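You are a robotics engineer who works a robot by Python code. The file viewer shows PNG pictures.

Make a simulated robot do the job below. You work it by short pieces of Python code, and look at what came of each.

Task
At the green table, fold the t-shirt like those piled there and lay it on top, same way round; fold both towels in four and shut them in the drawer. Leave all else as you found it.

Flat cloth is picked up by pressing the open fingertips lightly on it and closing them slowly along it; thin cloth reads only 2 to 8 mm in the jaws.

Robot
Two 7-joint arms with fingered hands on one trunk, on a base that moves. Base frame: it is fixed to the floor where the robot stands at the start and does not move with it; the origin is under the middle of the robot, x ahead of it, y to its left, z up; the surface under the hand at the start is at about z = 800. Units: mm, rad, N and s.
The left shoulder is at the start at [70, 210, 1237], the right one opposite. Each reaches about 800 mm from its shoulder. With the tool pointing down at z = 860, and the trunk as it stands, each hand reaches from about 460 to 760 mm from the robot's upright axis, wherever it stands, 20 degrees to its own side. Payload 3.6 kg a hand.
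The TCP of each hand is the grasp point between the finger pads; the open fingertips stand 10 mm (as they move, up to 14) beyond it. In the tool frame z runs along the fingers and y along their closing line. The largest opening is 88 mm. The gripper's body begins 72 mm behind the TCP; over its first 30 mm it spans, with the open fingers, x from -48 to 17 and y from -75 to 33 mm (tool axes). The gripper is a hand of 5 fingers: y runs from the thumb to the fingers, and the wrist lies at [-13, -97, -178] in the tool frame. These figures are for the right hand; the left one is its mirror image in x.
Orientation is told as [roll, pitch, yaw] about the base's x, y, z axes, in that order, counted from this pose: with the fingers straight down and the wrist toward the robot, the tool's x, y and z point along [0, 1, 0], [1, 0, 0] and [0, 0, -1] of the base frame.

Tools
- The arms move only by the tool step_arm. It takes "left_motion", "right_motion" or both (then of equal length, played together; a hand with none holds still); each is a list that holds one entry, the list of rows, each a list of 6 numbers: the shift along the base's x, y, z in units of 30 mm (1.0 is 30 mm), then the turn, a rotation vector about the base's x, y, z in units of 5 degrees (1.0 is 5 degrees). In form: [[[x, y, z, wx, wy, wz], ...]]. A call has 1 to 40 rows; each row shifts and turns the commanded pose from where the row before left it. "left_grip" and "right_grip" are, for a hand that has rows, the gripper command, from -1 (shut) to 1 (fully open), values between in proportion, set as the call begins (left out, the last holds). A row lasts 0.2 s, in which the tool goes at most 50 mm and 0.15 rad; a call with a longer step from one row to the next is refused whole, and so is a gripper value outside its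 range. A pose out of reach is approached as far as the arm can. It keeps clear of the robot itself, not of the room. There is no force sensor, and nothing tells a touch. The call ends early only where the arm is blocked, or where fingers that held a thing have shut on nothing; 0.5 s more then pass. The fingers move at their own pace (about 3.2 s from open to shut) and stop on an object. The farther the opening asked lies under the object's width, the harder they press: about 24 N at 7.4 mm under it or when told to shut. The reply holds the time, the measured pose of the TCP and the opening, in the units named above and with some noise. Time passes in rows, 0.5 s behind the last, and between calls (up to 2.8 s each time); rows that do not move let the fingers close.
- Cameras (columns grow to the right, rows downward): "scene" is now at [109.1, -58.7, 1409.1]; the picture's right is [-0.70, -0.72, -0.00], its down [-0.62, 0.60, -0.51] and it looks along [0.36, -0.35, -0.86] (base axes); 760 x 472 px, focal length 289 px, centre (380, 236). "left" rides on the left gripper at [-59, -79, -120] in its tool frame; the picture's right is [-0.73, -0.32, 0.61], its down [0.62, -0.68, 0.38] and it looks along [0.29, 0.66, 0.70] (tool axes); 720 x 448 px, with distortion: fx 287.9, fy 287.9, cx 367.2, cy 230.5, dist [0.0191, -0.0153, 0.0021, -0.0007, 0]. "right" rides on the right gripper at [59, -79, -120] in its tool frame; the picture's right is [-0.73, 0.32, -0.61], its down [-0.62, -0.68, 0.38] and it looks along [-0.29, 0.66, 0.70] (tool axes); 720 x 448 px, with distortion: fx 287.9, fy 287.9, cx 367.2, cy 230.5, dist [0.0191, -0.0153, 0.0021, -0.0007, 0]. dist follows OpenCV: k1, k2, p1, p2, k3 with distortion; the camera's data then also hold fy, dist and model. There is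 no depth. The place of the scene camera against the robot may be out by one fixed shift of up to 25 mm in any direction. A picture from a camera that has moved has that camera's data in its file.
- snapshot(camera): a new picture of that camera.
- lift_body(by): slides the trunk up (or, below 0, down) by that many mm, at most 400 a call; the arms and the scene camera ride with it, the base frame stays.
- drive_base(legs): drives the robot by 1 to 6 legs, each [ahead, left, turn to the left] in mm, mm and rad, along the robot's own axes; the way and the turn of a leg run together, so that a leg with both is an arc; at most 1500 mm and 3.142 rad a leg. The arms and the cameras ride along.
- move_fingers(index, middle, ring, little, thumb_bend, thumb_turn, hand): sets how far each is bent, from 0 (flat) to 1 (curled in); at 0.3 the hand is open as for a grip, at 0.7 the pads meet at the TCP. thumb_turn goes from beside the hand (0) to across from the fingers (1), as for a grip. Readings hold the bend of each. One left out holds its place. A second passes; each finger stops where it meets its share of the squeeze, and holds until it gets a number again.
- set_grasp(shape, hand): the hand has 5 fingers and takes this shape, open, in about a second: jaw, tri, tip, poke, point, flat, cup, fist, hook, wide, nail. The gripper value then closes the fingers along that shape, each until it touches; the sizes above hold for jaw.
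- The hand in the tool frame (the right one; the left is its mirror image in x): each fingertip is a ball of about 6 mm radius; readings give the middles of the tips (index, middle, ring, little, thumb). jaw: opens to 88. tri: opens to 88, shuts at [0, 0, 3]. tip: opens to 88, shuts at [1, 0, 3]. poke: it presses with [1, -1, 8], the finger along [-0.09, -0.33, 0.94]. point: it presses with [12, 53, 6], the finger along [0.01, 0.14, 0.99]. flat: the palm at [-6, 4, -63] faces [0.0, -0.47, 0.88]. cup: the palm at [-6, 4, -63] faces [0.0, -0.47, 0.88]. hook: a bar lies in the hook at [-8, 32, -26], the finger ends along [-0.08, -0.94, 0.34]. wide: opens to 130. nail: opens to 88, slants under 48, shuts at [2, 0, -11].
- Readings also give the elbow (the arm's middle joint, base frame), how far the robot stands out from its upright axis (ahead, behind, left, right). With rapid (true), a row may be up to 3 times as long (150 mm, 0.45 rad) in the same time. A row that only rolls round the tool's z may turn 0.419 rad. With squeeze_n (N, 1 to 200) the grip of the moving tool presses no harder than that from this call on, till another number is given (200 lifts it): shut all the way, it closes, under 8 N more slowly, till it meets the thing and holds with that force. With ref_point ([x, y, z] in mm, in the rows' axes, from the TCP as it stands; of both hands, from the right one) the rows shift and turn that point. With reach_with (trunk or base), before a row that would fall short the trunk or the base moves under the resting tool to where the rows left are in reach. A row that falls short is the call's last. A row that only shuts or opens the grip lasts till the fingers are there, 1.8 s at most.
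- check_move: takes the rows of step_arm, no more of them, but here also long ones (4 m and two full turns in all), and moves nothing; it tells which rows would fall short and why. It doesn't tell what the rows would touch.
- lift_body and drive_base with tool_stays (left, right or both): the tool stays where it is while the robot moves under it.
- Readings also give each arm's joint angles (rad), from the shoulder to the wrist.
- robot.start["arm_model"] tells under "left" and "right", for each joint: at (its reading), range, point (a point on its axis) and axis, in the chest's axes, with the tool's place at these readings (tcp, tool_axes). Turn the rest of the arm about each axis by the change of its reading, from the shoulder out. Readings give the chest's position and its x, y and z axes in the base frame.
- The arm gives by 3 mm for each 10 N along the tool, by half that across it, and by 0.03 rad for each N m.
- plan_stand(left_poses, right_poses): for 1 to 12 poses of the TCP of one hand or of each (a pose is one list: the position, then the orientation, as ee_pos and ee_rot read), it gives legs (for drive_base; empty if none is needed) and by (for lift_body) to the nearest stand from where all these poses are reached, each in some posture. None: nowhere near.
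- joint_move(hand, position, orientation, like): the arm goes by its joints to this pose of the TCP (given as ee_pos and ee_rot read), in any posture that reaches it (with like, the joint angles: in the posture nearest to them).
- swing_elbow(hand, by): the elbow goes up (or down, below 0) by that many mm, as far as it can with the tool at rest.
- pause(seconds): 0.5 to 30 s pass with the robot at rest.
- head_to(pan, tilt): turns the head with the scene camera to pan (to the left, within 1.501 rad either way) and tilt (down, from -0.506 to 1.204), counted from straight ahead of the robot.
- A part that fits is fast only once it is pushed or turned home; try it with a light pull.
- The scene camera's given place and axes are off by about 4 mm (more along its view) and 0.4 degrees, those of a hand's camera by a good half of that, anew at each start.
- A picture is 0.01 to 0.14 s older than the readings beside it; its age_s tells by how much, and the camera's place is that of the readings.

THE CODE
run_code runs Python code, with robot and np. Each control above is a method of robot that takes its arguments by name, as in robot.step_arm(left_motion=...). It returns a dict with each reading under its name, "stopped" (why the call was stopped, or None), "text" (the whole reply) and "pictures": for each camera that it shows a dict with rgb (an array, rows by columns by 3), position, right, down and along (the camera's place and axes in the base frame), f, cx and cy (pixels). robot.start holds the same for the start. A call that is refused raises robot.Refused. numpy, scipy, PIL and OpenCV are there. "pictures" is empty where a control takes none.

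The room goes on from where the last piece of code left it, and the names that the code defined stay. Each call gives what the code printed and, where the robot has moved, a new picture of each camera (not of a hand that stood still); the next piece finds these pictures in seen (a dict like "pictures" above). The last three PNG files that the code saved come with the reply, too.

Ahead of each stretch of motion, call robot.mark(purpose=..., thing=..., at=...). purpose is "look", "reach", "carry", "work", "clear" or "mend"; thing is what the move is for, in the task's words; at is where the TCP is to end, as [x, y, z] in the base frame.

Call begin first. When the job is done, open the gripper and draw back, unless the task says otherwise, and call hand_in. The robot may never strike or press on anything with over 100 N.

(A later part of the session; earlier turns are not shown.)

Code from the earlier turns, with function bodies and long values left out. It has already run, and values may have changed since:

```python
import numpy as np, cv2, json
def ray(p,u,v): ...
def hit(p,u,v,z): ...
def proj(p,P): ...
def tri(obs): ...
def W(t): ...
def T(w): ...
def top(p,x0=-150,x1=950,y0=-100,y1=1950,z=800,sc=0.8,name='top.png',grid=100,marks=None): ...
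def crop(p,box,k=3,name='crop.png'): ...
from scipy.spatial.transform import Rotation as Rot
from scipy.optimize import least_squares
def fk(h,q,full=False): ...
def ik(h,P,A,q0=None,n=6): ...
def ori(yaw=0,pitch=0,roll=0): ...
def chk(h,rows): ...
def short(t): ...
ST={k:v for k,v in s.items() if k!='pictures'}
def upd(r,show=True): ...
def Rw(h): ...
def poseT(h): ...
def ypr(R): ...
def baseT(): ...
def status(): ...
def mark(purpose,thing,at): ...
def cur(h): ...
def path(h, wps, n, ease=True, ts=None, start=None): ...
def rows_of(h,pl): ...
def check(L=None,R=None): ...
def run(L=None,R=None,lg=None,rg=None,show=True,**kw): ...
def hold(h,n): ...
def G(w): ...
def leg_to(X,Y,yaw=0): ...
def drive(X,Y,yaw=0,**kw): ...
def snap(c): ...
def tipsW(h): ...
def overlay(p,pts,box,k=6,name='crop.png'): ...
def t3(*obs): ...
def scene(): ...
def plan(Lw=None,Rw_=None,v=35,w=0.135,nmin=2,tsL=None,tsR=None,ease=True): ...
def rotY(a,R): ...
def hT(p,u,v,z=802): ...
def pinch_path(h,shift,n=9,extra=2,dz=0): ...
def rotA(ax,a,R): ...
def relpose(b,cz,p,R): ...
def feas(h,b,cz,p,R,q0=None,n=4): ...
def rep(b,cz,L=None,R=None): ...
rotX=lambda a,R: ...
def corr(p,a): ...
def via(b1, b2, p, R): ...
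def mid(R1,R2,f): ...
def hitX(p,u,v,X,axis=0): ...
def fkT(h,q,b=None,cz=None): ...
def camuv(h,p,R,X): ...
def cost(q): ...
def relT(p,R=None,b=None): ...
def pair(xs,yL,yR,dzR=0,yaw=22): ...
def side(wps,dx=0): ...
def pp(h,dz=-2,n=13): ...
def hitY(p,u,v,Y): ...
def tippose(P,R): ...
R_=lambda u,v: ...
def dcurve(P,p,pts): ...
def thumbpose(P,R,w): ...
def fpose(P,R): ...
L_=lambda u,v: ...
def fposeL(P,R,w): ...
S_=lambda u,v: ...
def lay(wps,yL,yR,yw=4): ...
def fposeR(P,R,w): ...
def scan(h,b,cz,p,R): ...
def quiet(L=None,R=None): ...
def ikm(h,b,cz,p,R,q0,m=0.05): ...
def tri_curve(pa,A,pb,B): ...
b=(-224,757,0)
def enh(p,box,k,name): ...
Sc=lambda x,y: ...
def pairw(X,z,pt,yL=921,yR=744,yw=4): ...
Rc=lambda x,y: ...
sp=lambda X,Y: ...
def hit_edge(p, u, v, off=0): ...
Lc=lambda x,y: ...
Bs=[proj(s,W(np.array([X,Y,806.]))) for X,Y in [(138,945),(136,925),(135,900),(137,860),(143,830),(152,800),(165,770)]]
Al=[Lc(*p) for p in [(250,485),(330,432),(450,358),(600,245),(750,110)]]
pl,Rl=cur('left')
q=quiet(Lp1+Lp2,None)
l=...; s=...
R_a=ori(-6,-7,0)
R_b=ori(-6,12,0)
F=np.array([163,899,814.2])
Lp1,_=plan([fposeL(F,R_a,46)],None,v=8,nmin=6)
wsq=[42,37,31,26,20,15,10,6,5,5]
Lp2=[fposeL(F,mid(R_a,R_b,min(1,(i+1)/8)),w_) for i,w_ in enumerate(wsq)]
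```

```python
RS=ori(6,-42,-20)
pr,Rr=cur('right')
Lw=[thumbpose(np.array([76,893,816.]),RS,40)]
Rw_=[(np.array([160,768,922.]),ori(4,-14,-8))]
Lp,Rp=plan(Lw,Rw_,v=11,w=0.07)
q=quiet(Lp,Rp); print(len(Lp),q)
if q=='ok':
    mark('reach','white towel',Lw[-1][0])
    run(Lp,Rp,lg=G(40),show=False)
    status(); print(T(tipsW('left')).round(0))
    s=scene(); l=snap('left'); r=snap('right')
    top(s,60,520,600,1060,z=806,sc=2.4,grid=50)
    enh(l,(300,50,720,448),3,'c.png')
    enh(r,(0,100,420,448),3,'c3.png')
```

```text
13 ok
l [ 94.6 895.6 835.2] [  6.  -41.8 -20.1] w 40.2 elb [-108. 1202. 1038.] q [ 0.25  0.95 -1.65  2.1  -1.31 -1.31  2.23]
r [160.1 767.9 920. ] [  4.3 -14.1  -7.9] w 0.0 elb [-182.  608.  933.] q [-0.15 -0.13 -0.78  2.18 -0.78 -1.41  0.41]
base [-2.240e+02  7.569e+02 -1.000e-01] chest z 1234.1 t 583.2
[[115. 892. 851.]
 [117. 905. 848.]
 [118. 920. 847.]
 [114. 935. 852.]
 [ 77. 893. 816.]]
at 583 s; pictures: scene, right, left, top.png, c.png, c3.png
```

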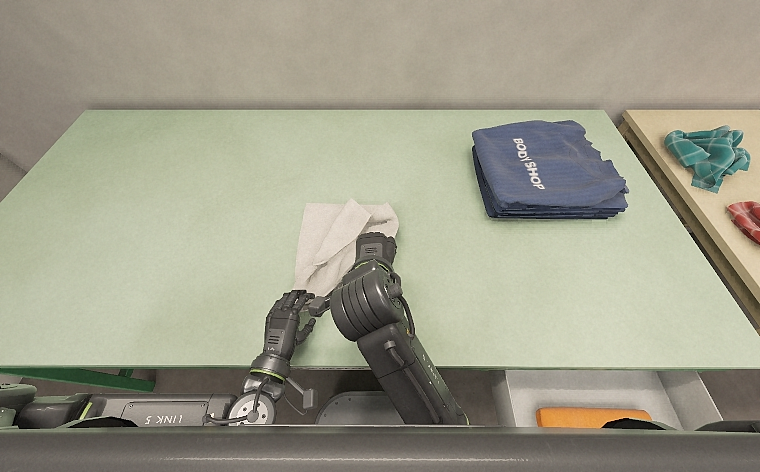

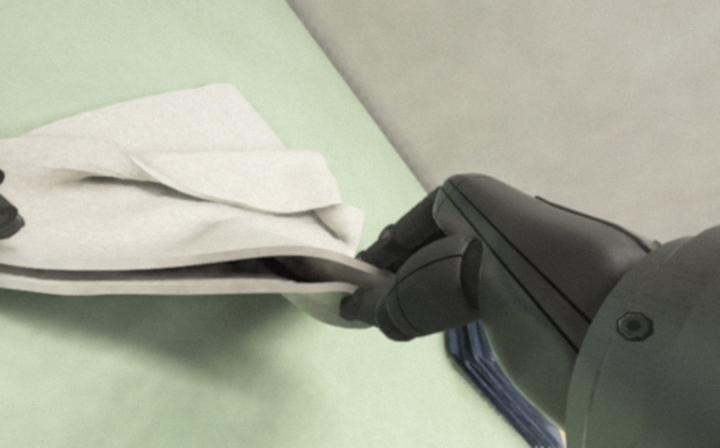

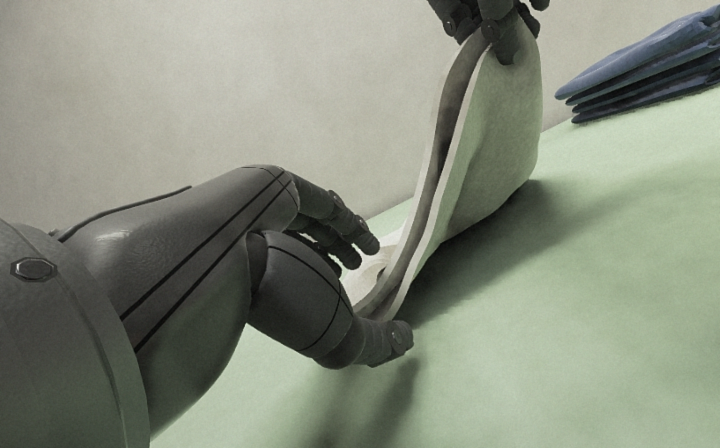

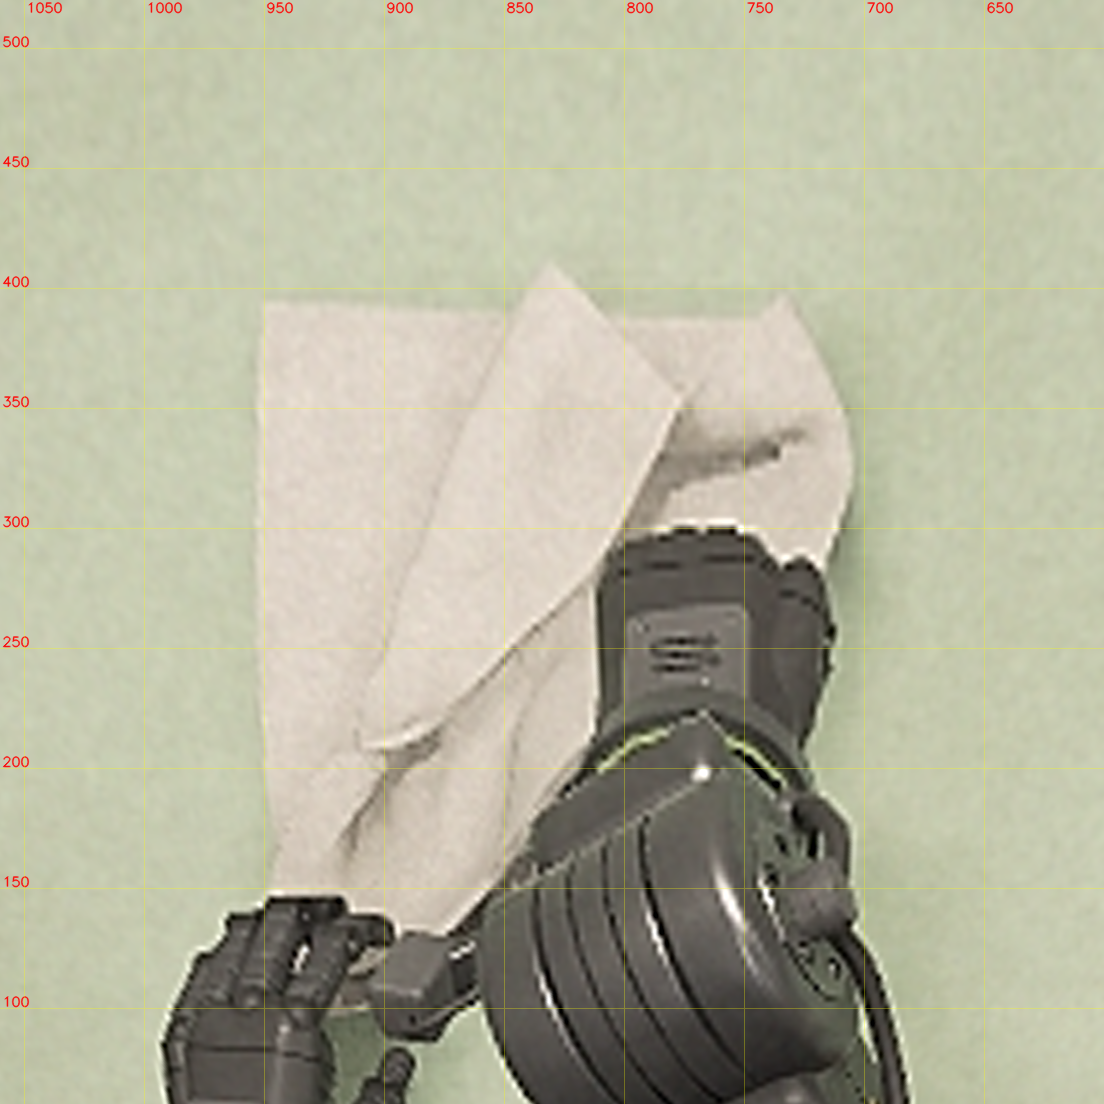

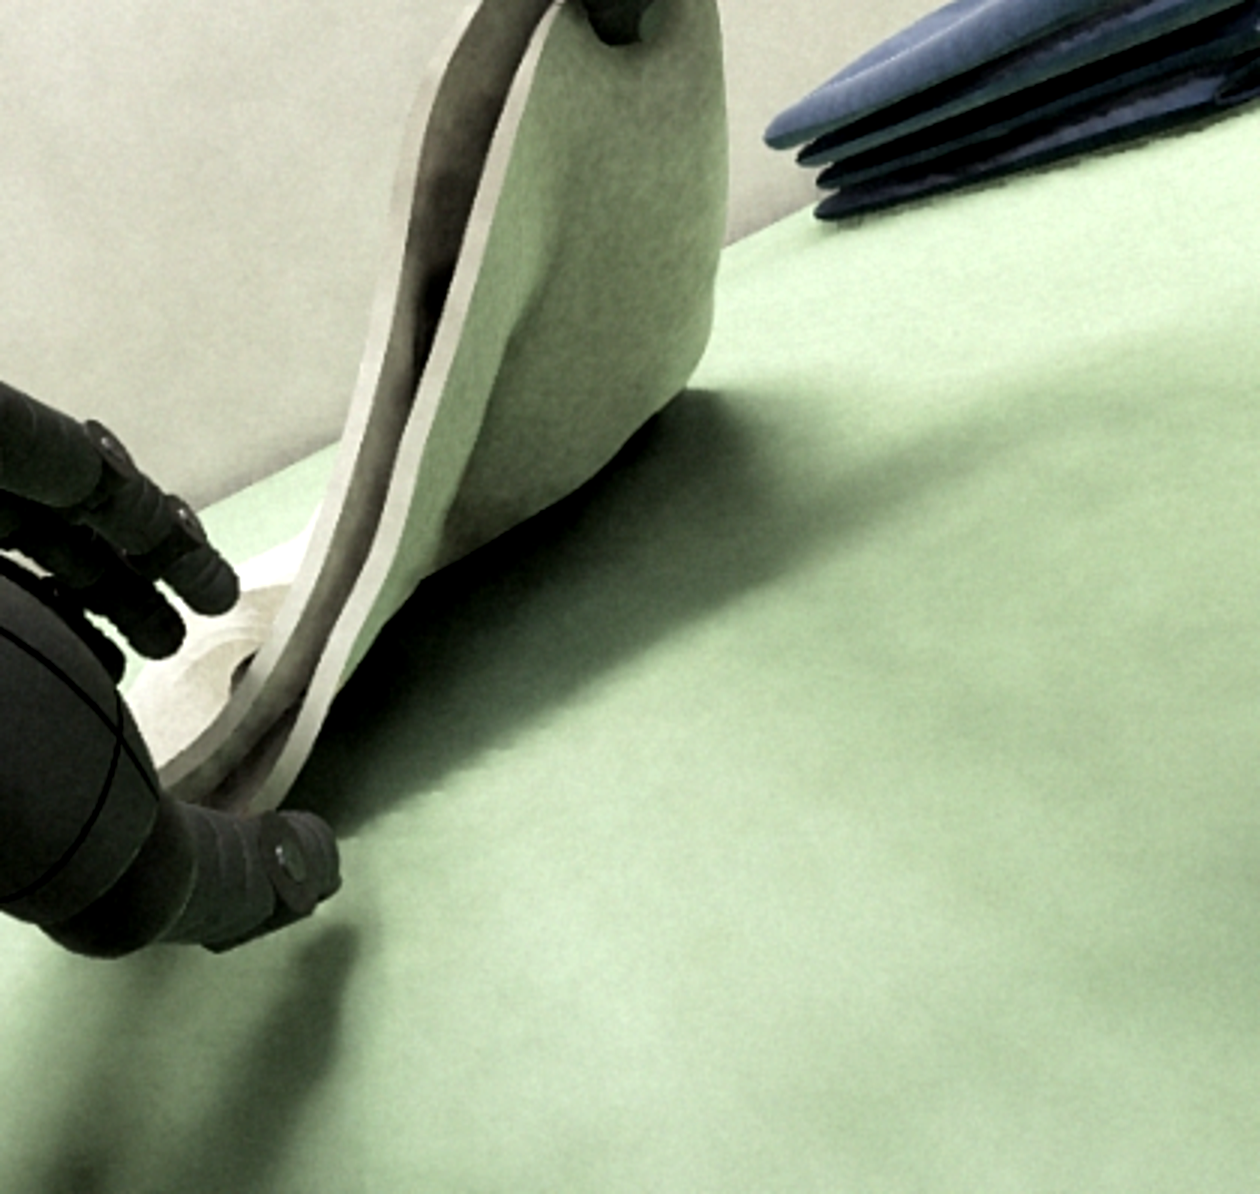

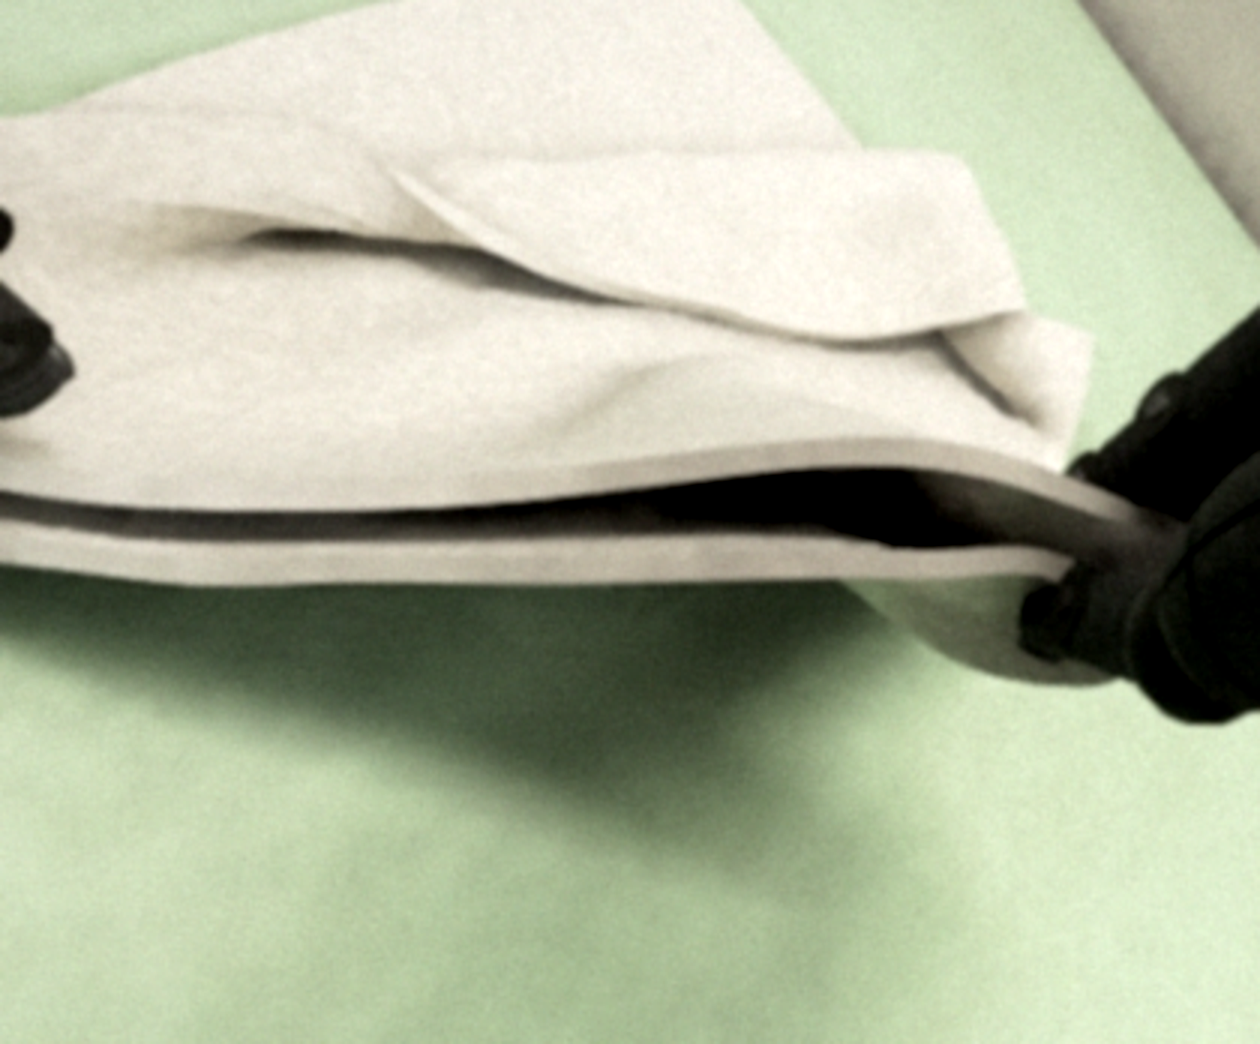

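```python
Lc=lambda x,y:(300+x/3,50+y/3); Rc=lambda x,y:(x/3,100+y/3)
Br=[Rc(*p) for p in [(-200,530),(0,562),(200,586),(400,584),(600,584),(800,579),(1000,575)]]
Al=[Lc(*p) for p in [(278,808),(305,760),(335,700),(365,630),(395,550),(425,440),(470,300)]]
print('bottom (lower side)'); _=tri_curve(l,Al,r,Br)
Br=[Rc(*p) for p in [(-300,410),(0,490),(200,511),(400,510),(600,492),(800,468),(950,472)]]
Al=[Lc(*p) for p in [(175,790),(225,745),(270,680),(305,605),(345,510),(380,370)]]
print('top (lower side)'); _=tri_curve(l,Al,r,Br)
enh(s,(275,270,345,345),14,'c2.png')
print([hT(s,u_,v_,z=803).round(0) for u_,v_ in [(296,280),(294,290)]])
print([np.round(proj(s,W(np.array(p,float)))) for p in [(100,940,803),(105,910,803),(110,890,812)]])
```

```text
bottom (lower side)
(392.6666666666667, 319.3333333333333) 0.8 [100. 897. 811.]
(401.6666666666667, 303.33333333333337) 0.0 [102. 889. 817.]
(411.6666666666667, 283.33333333333337) 0.0 [105. 879. 824.]
(421.6666666666667, 260.0) 0.0 [108. 868. 833.]
(431.66666666666663, 233.33333333333334) 0.0 [111. 857. 844.]
(441.66666666666663, 196.66666666666666) 0.0 [116. 843. 859.]
(456.66666666666663, 150.0) 0.0 [124. 823. 879.]
top (lower side)
(358.3333333333333, 313.3333333333333) 0.0 [ 99. 913. 823.]
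(375.0, 298.33333333333337) 0.1 [105. 902. 825.]
(390.0, 276.66666666666663) 0.0 [109. 889. 832.]
(401.6666666666667, 251.66666666666666) 0.1 [111. 877. 841.]
(415.0, 220.0) 0.0 [115. 862. 854.]
(426.6666666666667, 173.33333333333331) 0.1 [122. 844. 874.]
[array([171., 943., 803.]), array([147., 944., 803.])]
[array([292., 310.]), array([307., 308.]), array([315., 305.])]
at 583 s; pictures: c2.png
```

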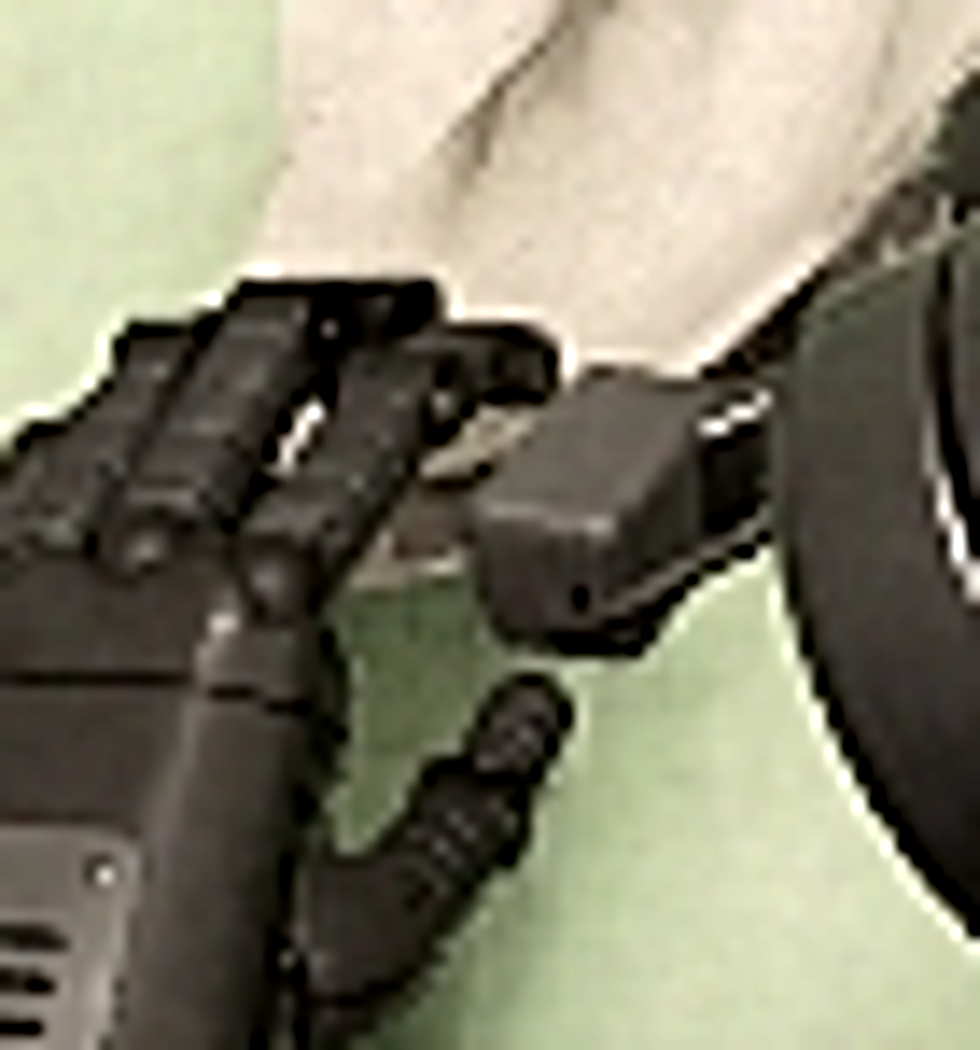

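```python
R_a=ori(8,-30,-15); R_b=ori(8,-10,-9)
Lw=[thumbpose(np.array([98,886,808.5]),R_a,40),thumbpose(np.array([107,885,807.3]),R_b,40)]
Lp,_=plan(Lw,None,v=8,w=0.07)
q=quiet(Lp,None); print(len(Lp),q)
if q=='ok':
    mark('reach','white towel',Lw[-1][0])
    run(Lp,None,show=False)
    status(); print(T(tipsW('left')).round(0))
    l=snap('left'); r=snap('right')
    enh(l,(300,150,560,448),4,'c.png')
    enh(r,(0,100,420,448),3,'c3.png')
```

```text
13 ok
l [132.8 888.3 814.7] [ 7.9 -9.8 -9.4] w 40.6 elb [ -89. 1184. 1024.] q [ 0.27  0.86 -1.27  2.24 -0.33 -1.27  1.65]
r [160.3 768.  919.9] [  4.3 -14.1  -7.9] w 0.0 elb [-182.  608.  933.] q [-0.15 -0.13 -0.78  2.18 -0.78 -1.41  0.41]
base [-2.239e+02  7.570e+02 -1.000e-01] chest z 1234.2 t 586.2
[[159. 886. 817.]
 [158. 900. 815.]
 [157. 915. 815.]
 [155. 929. 824.]
 [107. 884. 808.]]
at 586 s; pictures: scene, left, c.png, c3.png
```

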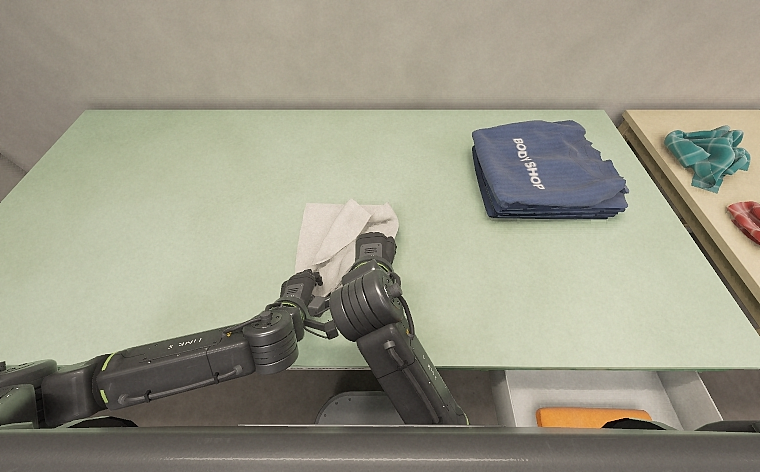

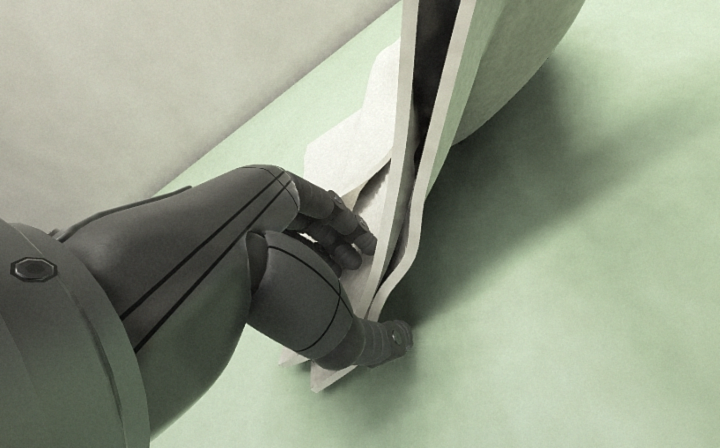

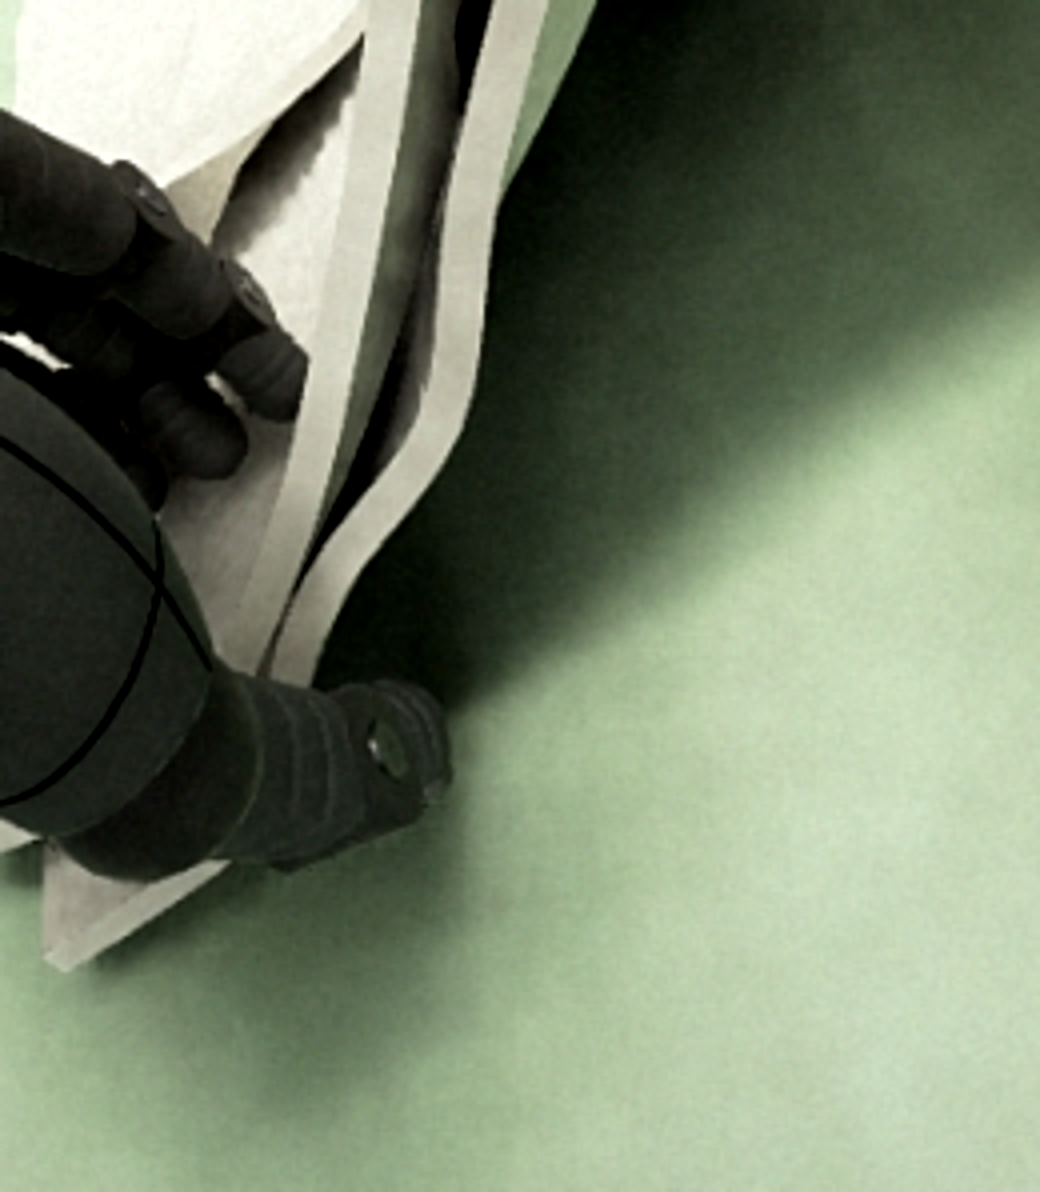

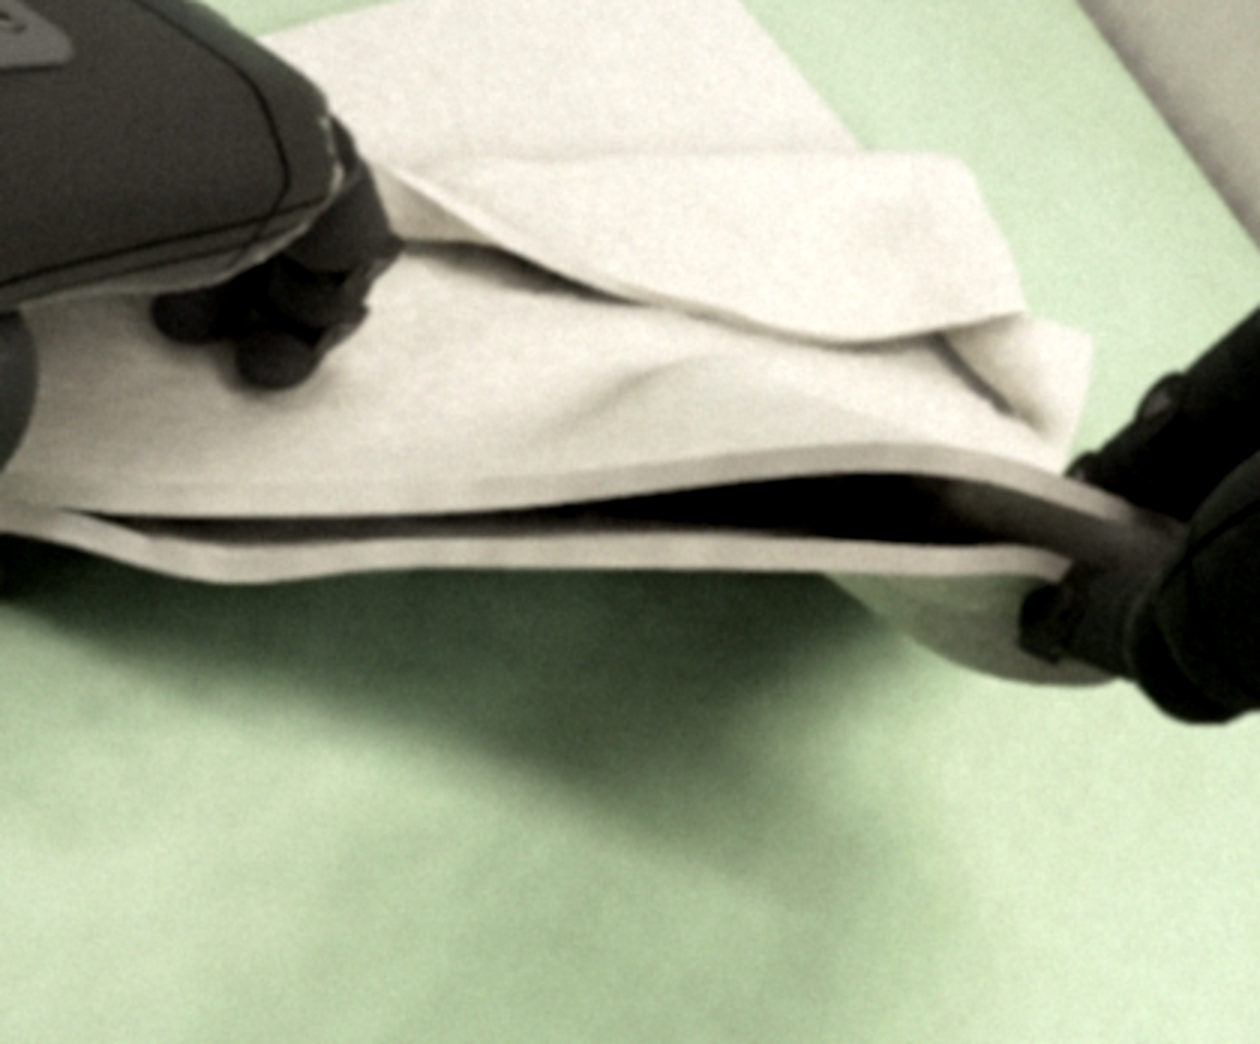

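```python
pl,Rl=cur('left')
F=np.array([158.,891.5,815.8])
print(fposeL(F,ori(8,-10,-9),40)[0].round(1), pl.round(1))
F=F+(pl-fposeL(F,Rl,40)[0])
R_c=ori(8,0,-7)
wsq=[36,31,26,20,15,10,6,5,5,5]
Lp=[fposeL(F+np.array([-2,0,1.5])*min(1,(i+1)/8),mid(Rl,R_c,min(1,(i+1)/7)),w_) for i,w_ in enumerate(wsq)]
q=quiet(Lp,None); print(q)
if q=='ok':
    mark('reach','white towel',Lp[-1][0])
    run(Lp,None,lg=-1,show=False)
    status(); print(T(tipsW('left')).round(0))
    l=snap('left'); r=snap('right')
    enh(l,(280,150,540,448),4,'c.png')
    enh(r,(0,100,420,448),3,'c3.png')
```

```text
[132.2 886.7 814.8] [132.3 889.  814.8]
ok
l [149.  891.2 820. ] [ 8.1 -0.2 -7.5] w 0.0 elb [ -64. 1181. 1030.] q [ 0.38  0.84 -1.21  2.22  0.   -1.32  1.52]
r [160.2 768.1 920. ] [  4.3 -14.1  -7.9] w 0.0 elb [-182.  608.  933.] q [-0.15 -0.13 -0.78  2.18 -0.78 -1.41  0.41]
base [-2.240e+02  7.569e+02 -1.000e-01] chest z 1234.3 t 588.5
[[152. 885. 818.]
 [151. 900. 815.]
 [143. 913. 818.]
 [144. 928. 826.]
 [137. 890. 816.]]
at 589 s; pictures: scene, left, c.png, c3.png
```

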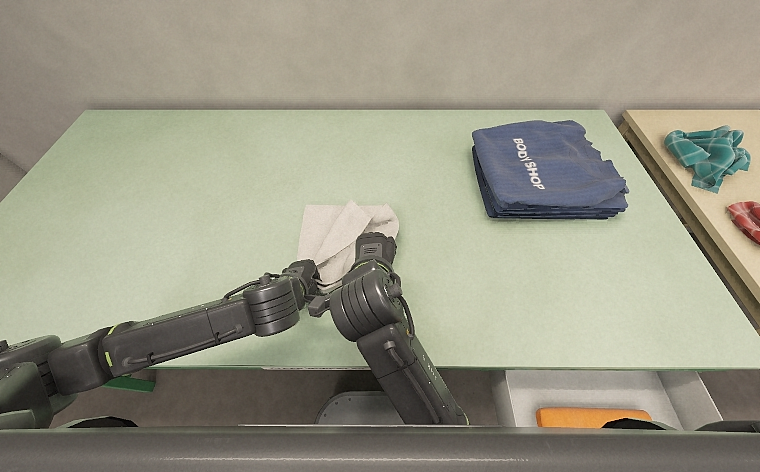

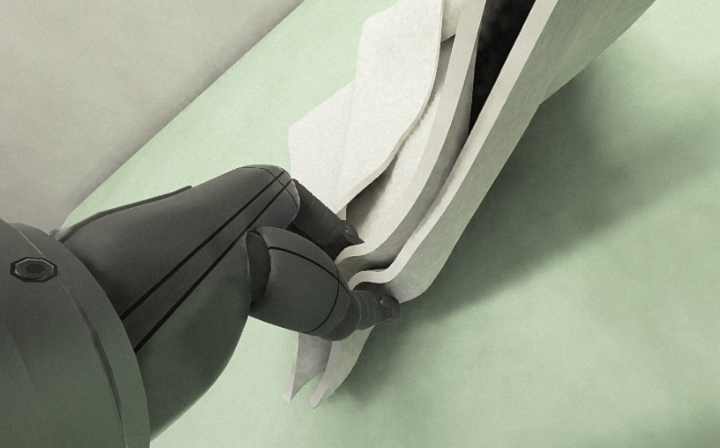

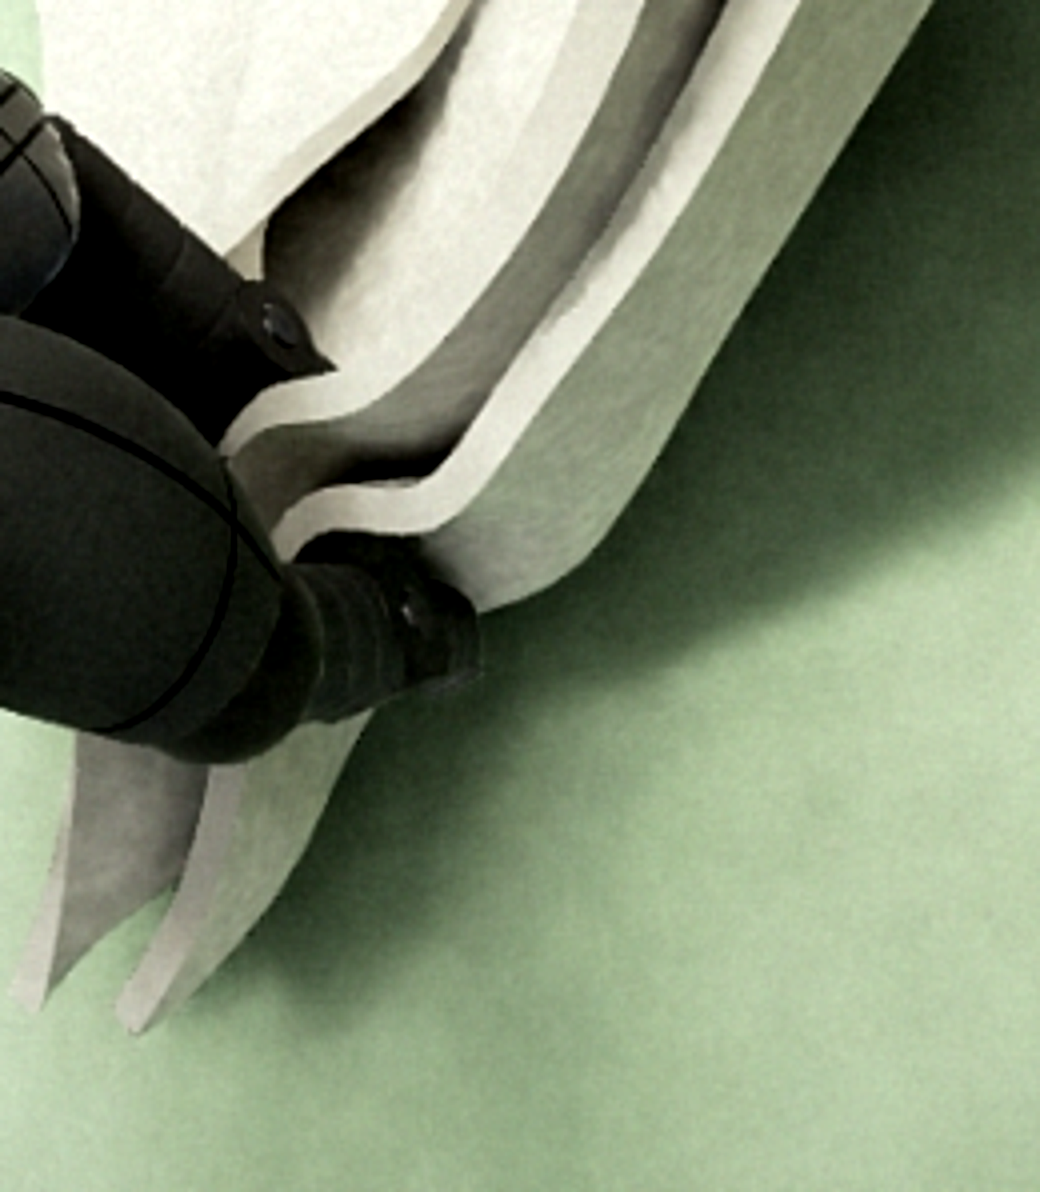

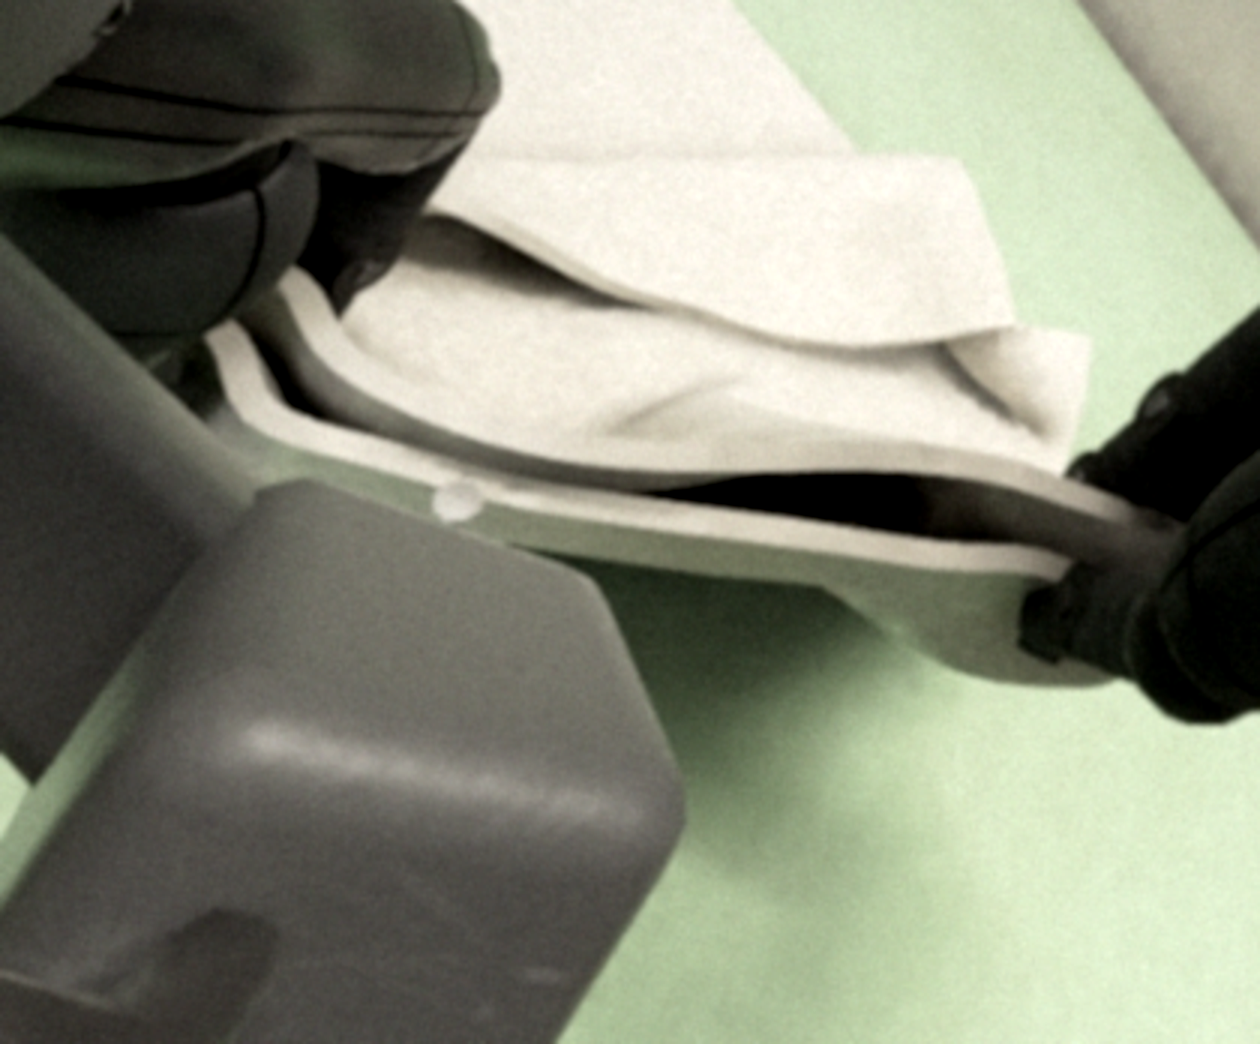

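```python
Lw=[(np.array([158,908,862.]),ori(0,-8,0)),(np.array([185,888,955.]),ori(-6,-13,0)),(np.array([228,837,1035.]),ori(-6,-14,0))]
Rw_=[(np.array([166,760,922.]),ori(5,-14,-3)),(np.array([187,729,965.]),ori(6,-14,0)),(np.array([228,677,1035.]),ori(6,-14,0))]
Lp,Rp=plan(Lw,Rw_,v=20,w=0.08,tsL=[0.28,0.62,1],tsR=[0.28,0.62,1])
cl=[p_+R__@np.array([-59,-79,-120.]) for p_,R__ in Lp]; cr=[p_+R__@np.array([59,-79,-120.]) for p_,R__ in Rp]
print(np.round([np.linalg.norm(a-b_) for a,b_ in zip(cl,cr)]))
d=[np.linalg.norm(a[0]-b_[0]) for a,b_ in zip(Lp,Rp)]
q=quiet(Lp,Rp); print(len(Lp),q,np.round(d))
```

```text
[67. 66. 64. 63. 61. 59. 57. 54. 53. 55. 58. 62. 65. 65. 66. 66. 66. 66.
 65. 65. 65.]
21 row 12, 13, 14, 15, 16, 17, 18, 19, 20, 21 (row 12: the arm would meet the robot's body; short by 13.0 mm and 0.017 rad; another p [161. 161. 162. 162. 162. 161. 160. 158. 157. 157. 158. 159. 160. 161.
 161. 161. 161. 161. 161. 160. 160.]
at 589 s; pictures: scene
```

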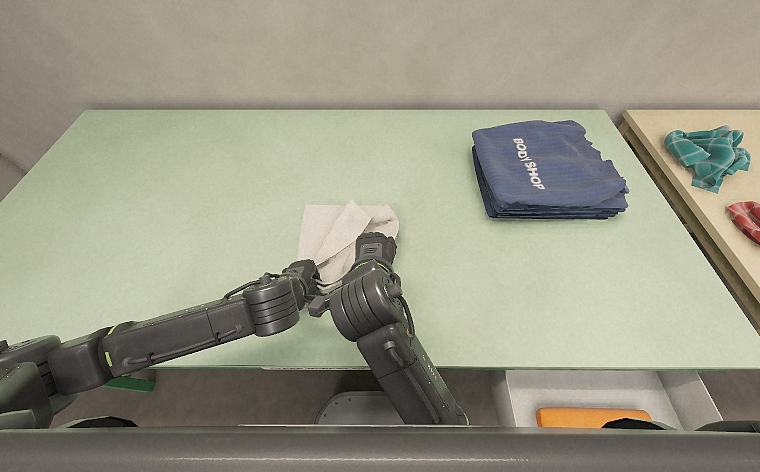

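```python
def variant(X,z,pt,Ym=757,mp=None):
    mp=pt if mp is None else mp
    Lw=[(np.array([160,908,862.]),ori(0,-10,0)),(np.array([(160+X)/2,888-(757-Ym)*0.3,950.]),ori(-6,mp,0)),(np.array([X,Ym+80,z]),ori(-6,pt,0))]
    Rw_=[(np.array([168,760,920.]),ori(5,(mp-14)/2,-3)),(np.array([(160+X)/2+2,729-(757-Ym)*0.3,958.]),ori(6,mp,0)),(np.array([X,Ym-80,z]),ori(6,pt,0))]
    return plan(Lw,Rw_,v=20,w=0.08,tsL=[0.28,0.62,1],tsR=[0.28,0.62,1])
for a in [(228,1035,-30),(228,1035,-40),(300,1035,-14),(300,1035,-25),(340,1035,-20),(228,1000,-25)]:
    Lp,Rp=variant(*a); print(a,'L',quiet(Lp,None),'| R',quiet(None,Rp))
qR=np.array(ST['right_joint angles'])
# null space of right arm at a few poses: q6 against elbow swivel
def nullscan(h,bb,cz,p,R,q0):
    P,A=relpose(bb,cz,p,R); q=q0.copy(); out=[]
    for q3 in np.arange(-0.5,-2.4,-0.2):
        def res(x):
            qq=np.r_[x[:2],q3,x[2:]]; P_,A_=fk(h,qq)[:2]
            return np.r_[(P_-P),200*Rot.from_matrix(A_@A.T).as_rotvec()]
        s_=least_squares(res,np.r_[q[:2],q[3:]]); q=np.r_[s_.x[:2],q3,s_.x[2:]]
        out.append('%.1f:(%.2f,%.2f,%.2f)%s'%(q3,q[0],q[1],q[5],'' if s_.cost<1 else '!'))
    return ' '.join(out)
for cz in (1234,1330): print(cz,nullscan('right',b,cz,*cur('right'),qR))
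```

```text
(228, 1035, -30) L ok | R ok
(228, 1035, -40) L row 21, 22, 23, 24, 25, 26 (row 21: the arm would meet the other arm; short by 11.0 mm and 0.0 rad; the last pose is in reach with | R ok
(300, 1035, -14) L ok | R row 15, 16, 17, 18, 19, 20, 21, 22, 23, 24, 25 (row 15: the arm would meet the robot's body; short by 14.0 mm and 0.0 rad; another
(300, 1035, -25) L ok | R ok
(340, 1035, -20) L ok | R row 26, 27, 28 (row 26: the arm would meet the robot's body; short by 9.0 mm and 0.0 rad; another posture of the arm reaches the l
(228, 1000, -25) L ok | R ok
1234 -0.5:(-0.74,-0.88,-0.70)! -0.7:(-1.19,-1.17,-0.42) -0.9:(-1.49,-1.27,-0.35) -1.1:(-1.75,-1.31,-0.33) -1.3:(-1.99,-1.34,-0.33) -1.5:(-2.23,-1.35,-0.34) -1.7:(-2.47,-1.35,-0.35) -1.9:(-2.71,-1.33,-0.37) -2.1:(-2.95,-1.30,-0.40) -2.3:(-3.22,-1.25,-0.46)
1330 -0.5:(-0.45,-0.38,-0.84) -0.7:(-0.26,-0.10,-1.11) -0.9:(-0.06,0.09,-1.31) -1.1:(0.13,0.21,-1.46) -1.3:(0.33,0.29,-1.57) -1.5:(0.53,0.32,-1.65) -1.7:(0.73,0.32,-1.71) -1.9:(0.93,0.27,-1.73) -2.1:(1.12,0.18,-1.72) -2.3:(1.32,0.04,-1.67)
at 589 s; pictures: scene
```

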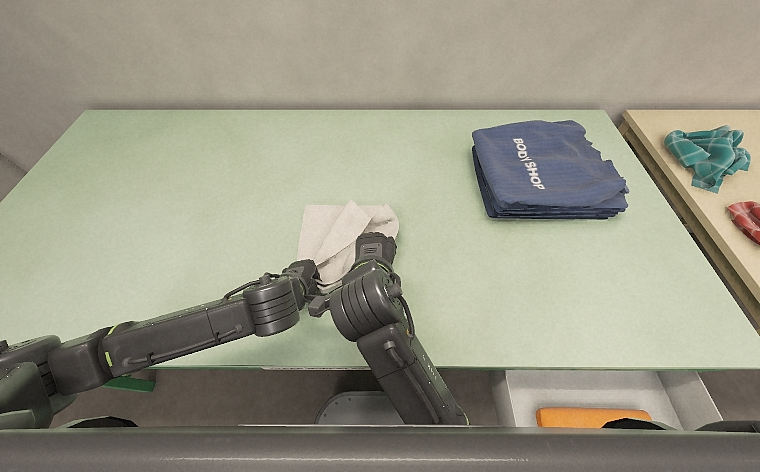

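```python
Lp,Rp=variant(240,1030,-28,mp=-24)
cl=[p_+R__@np.array([-59,-79,-120.]) for p_,R__ in Lp]; cr=[p_+R__@np.array([59,-79,-120.]) for p_,R__ in Rp]
print(np.round([np.linalg.norm(a-b_) for a,b_ in zip(cl,cr)]), np.round([np.linalg.norm(a[0]-b_[0]) for a,b_ in zip(Lp,Rp)]))
print(quiet(Lp,Rp))
rec=[(-240,943,-18),(-207,925,-15),(-168,888,-14),(-112,834,-14),(-60,796,-16),(-82,778,-15),(-132,752,-14),(-170,713,-13),(-187,681,-12)]
Lw2=[(np.array([x+466,837,z],float),ori(-6,p_,0)) for x,z,p_ in rec]; Rw2=[(np.array([x+466,677,z],float),ori(6,p_,0)) for x,z,p_ in rec]
Lq=path('left',Lw2,18,start=Lp[-1]); Rq=path('right',Rw2,18,start=Rp[-1])
print(len(Lp+Lq))
print(quiet((Lp+Lq)[1::2][:40],(Rp+Rq)[1::2][:40]))
```

```text
[66. 64. 61. 59. 56. 54. 52. 51. 52. 55. 60. 65. 68. 69. 70. 70. 70. 70.
 70. 69. 69.] [160. 161. 161. 161. 161. 160. 159. 158. 157. 157. 158. 159. 160. 161.
 161. 161. 161. 161. 161. 160. 160.]
ok
39
ok
at 589 s; pictures: scene
```

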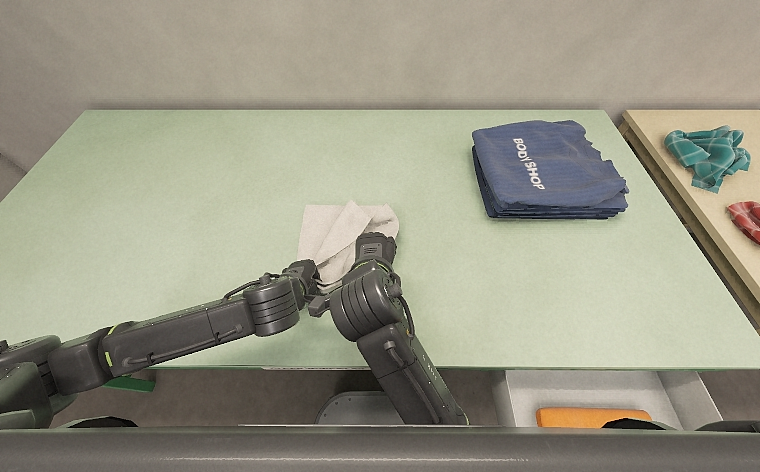

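```python
Lw=[(np.array([160,910,864.]),ori(-5,-12,2)),(np.array([200,888,950.]),ori(-8,-24,0)),(np.array([240,837,1030.]),ori(-6,-28,0))]
Rw_=[(np.array([168,760,920.]),ori(7,-19,-2)),(np.array([202,729,958.]),ori(7,-24,0)),(np.array([240,677,1030.]),ori(6,-28,0))]
Lp,Rp=plan(Lw,Rw_,v=20,w=0.08,tsL=[0.28,0.62,1],tsR=[0.28,0.62,1])
cl=[p_+R__@np.array([-59,-79,-120.]) for p_,R__ in Lp]; cr=[p_+R__@np.array([59,-79,-120.]) for p_,R__ in Rp]
print(min(np.linalg.norm(a-b_) for a,b_ in zip(cl,cr)), max(np.linalg.norm(a[0]-b_[0]) for a,b_ in zip(Lp,Rp)))
q=quiet(Lp,Rp); print(q)
if q=='ok':
    mark('carry','white towel',Rw_[-1][0])
    run(Lp,Rp,show=False); status()
    s=scene(); enh(s,(280,150,480,330),6,'c2.png')
```

```text
61.74573950428242 161.62442689769796
ok
l [ 241.1  835.4 1028.9] [ -6.1 -27.8  -0.1] w 0.0 elb [-95. 986. 933.] q [ 0.12  0.1  -0.48  2.41 -0.27 -1.41  0.34]
r [ 240.1  676.2 1027.7] [  6.1 -27.7   0.2] w 0.0 elb [-91. 515. 936.] q [ 0.13  0.15 -0.49  2.42 -0.24 -1.42  0.38]
base [-2.240e+02  7.569e+02 -1.000e-01] chest z 1234.4 t 593.4
at 593 s; pictures: scene, right, left, c2.png
```

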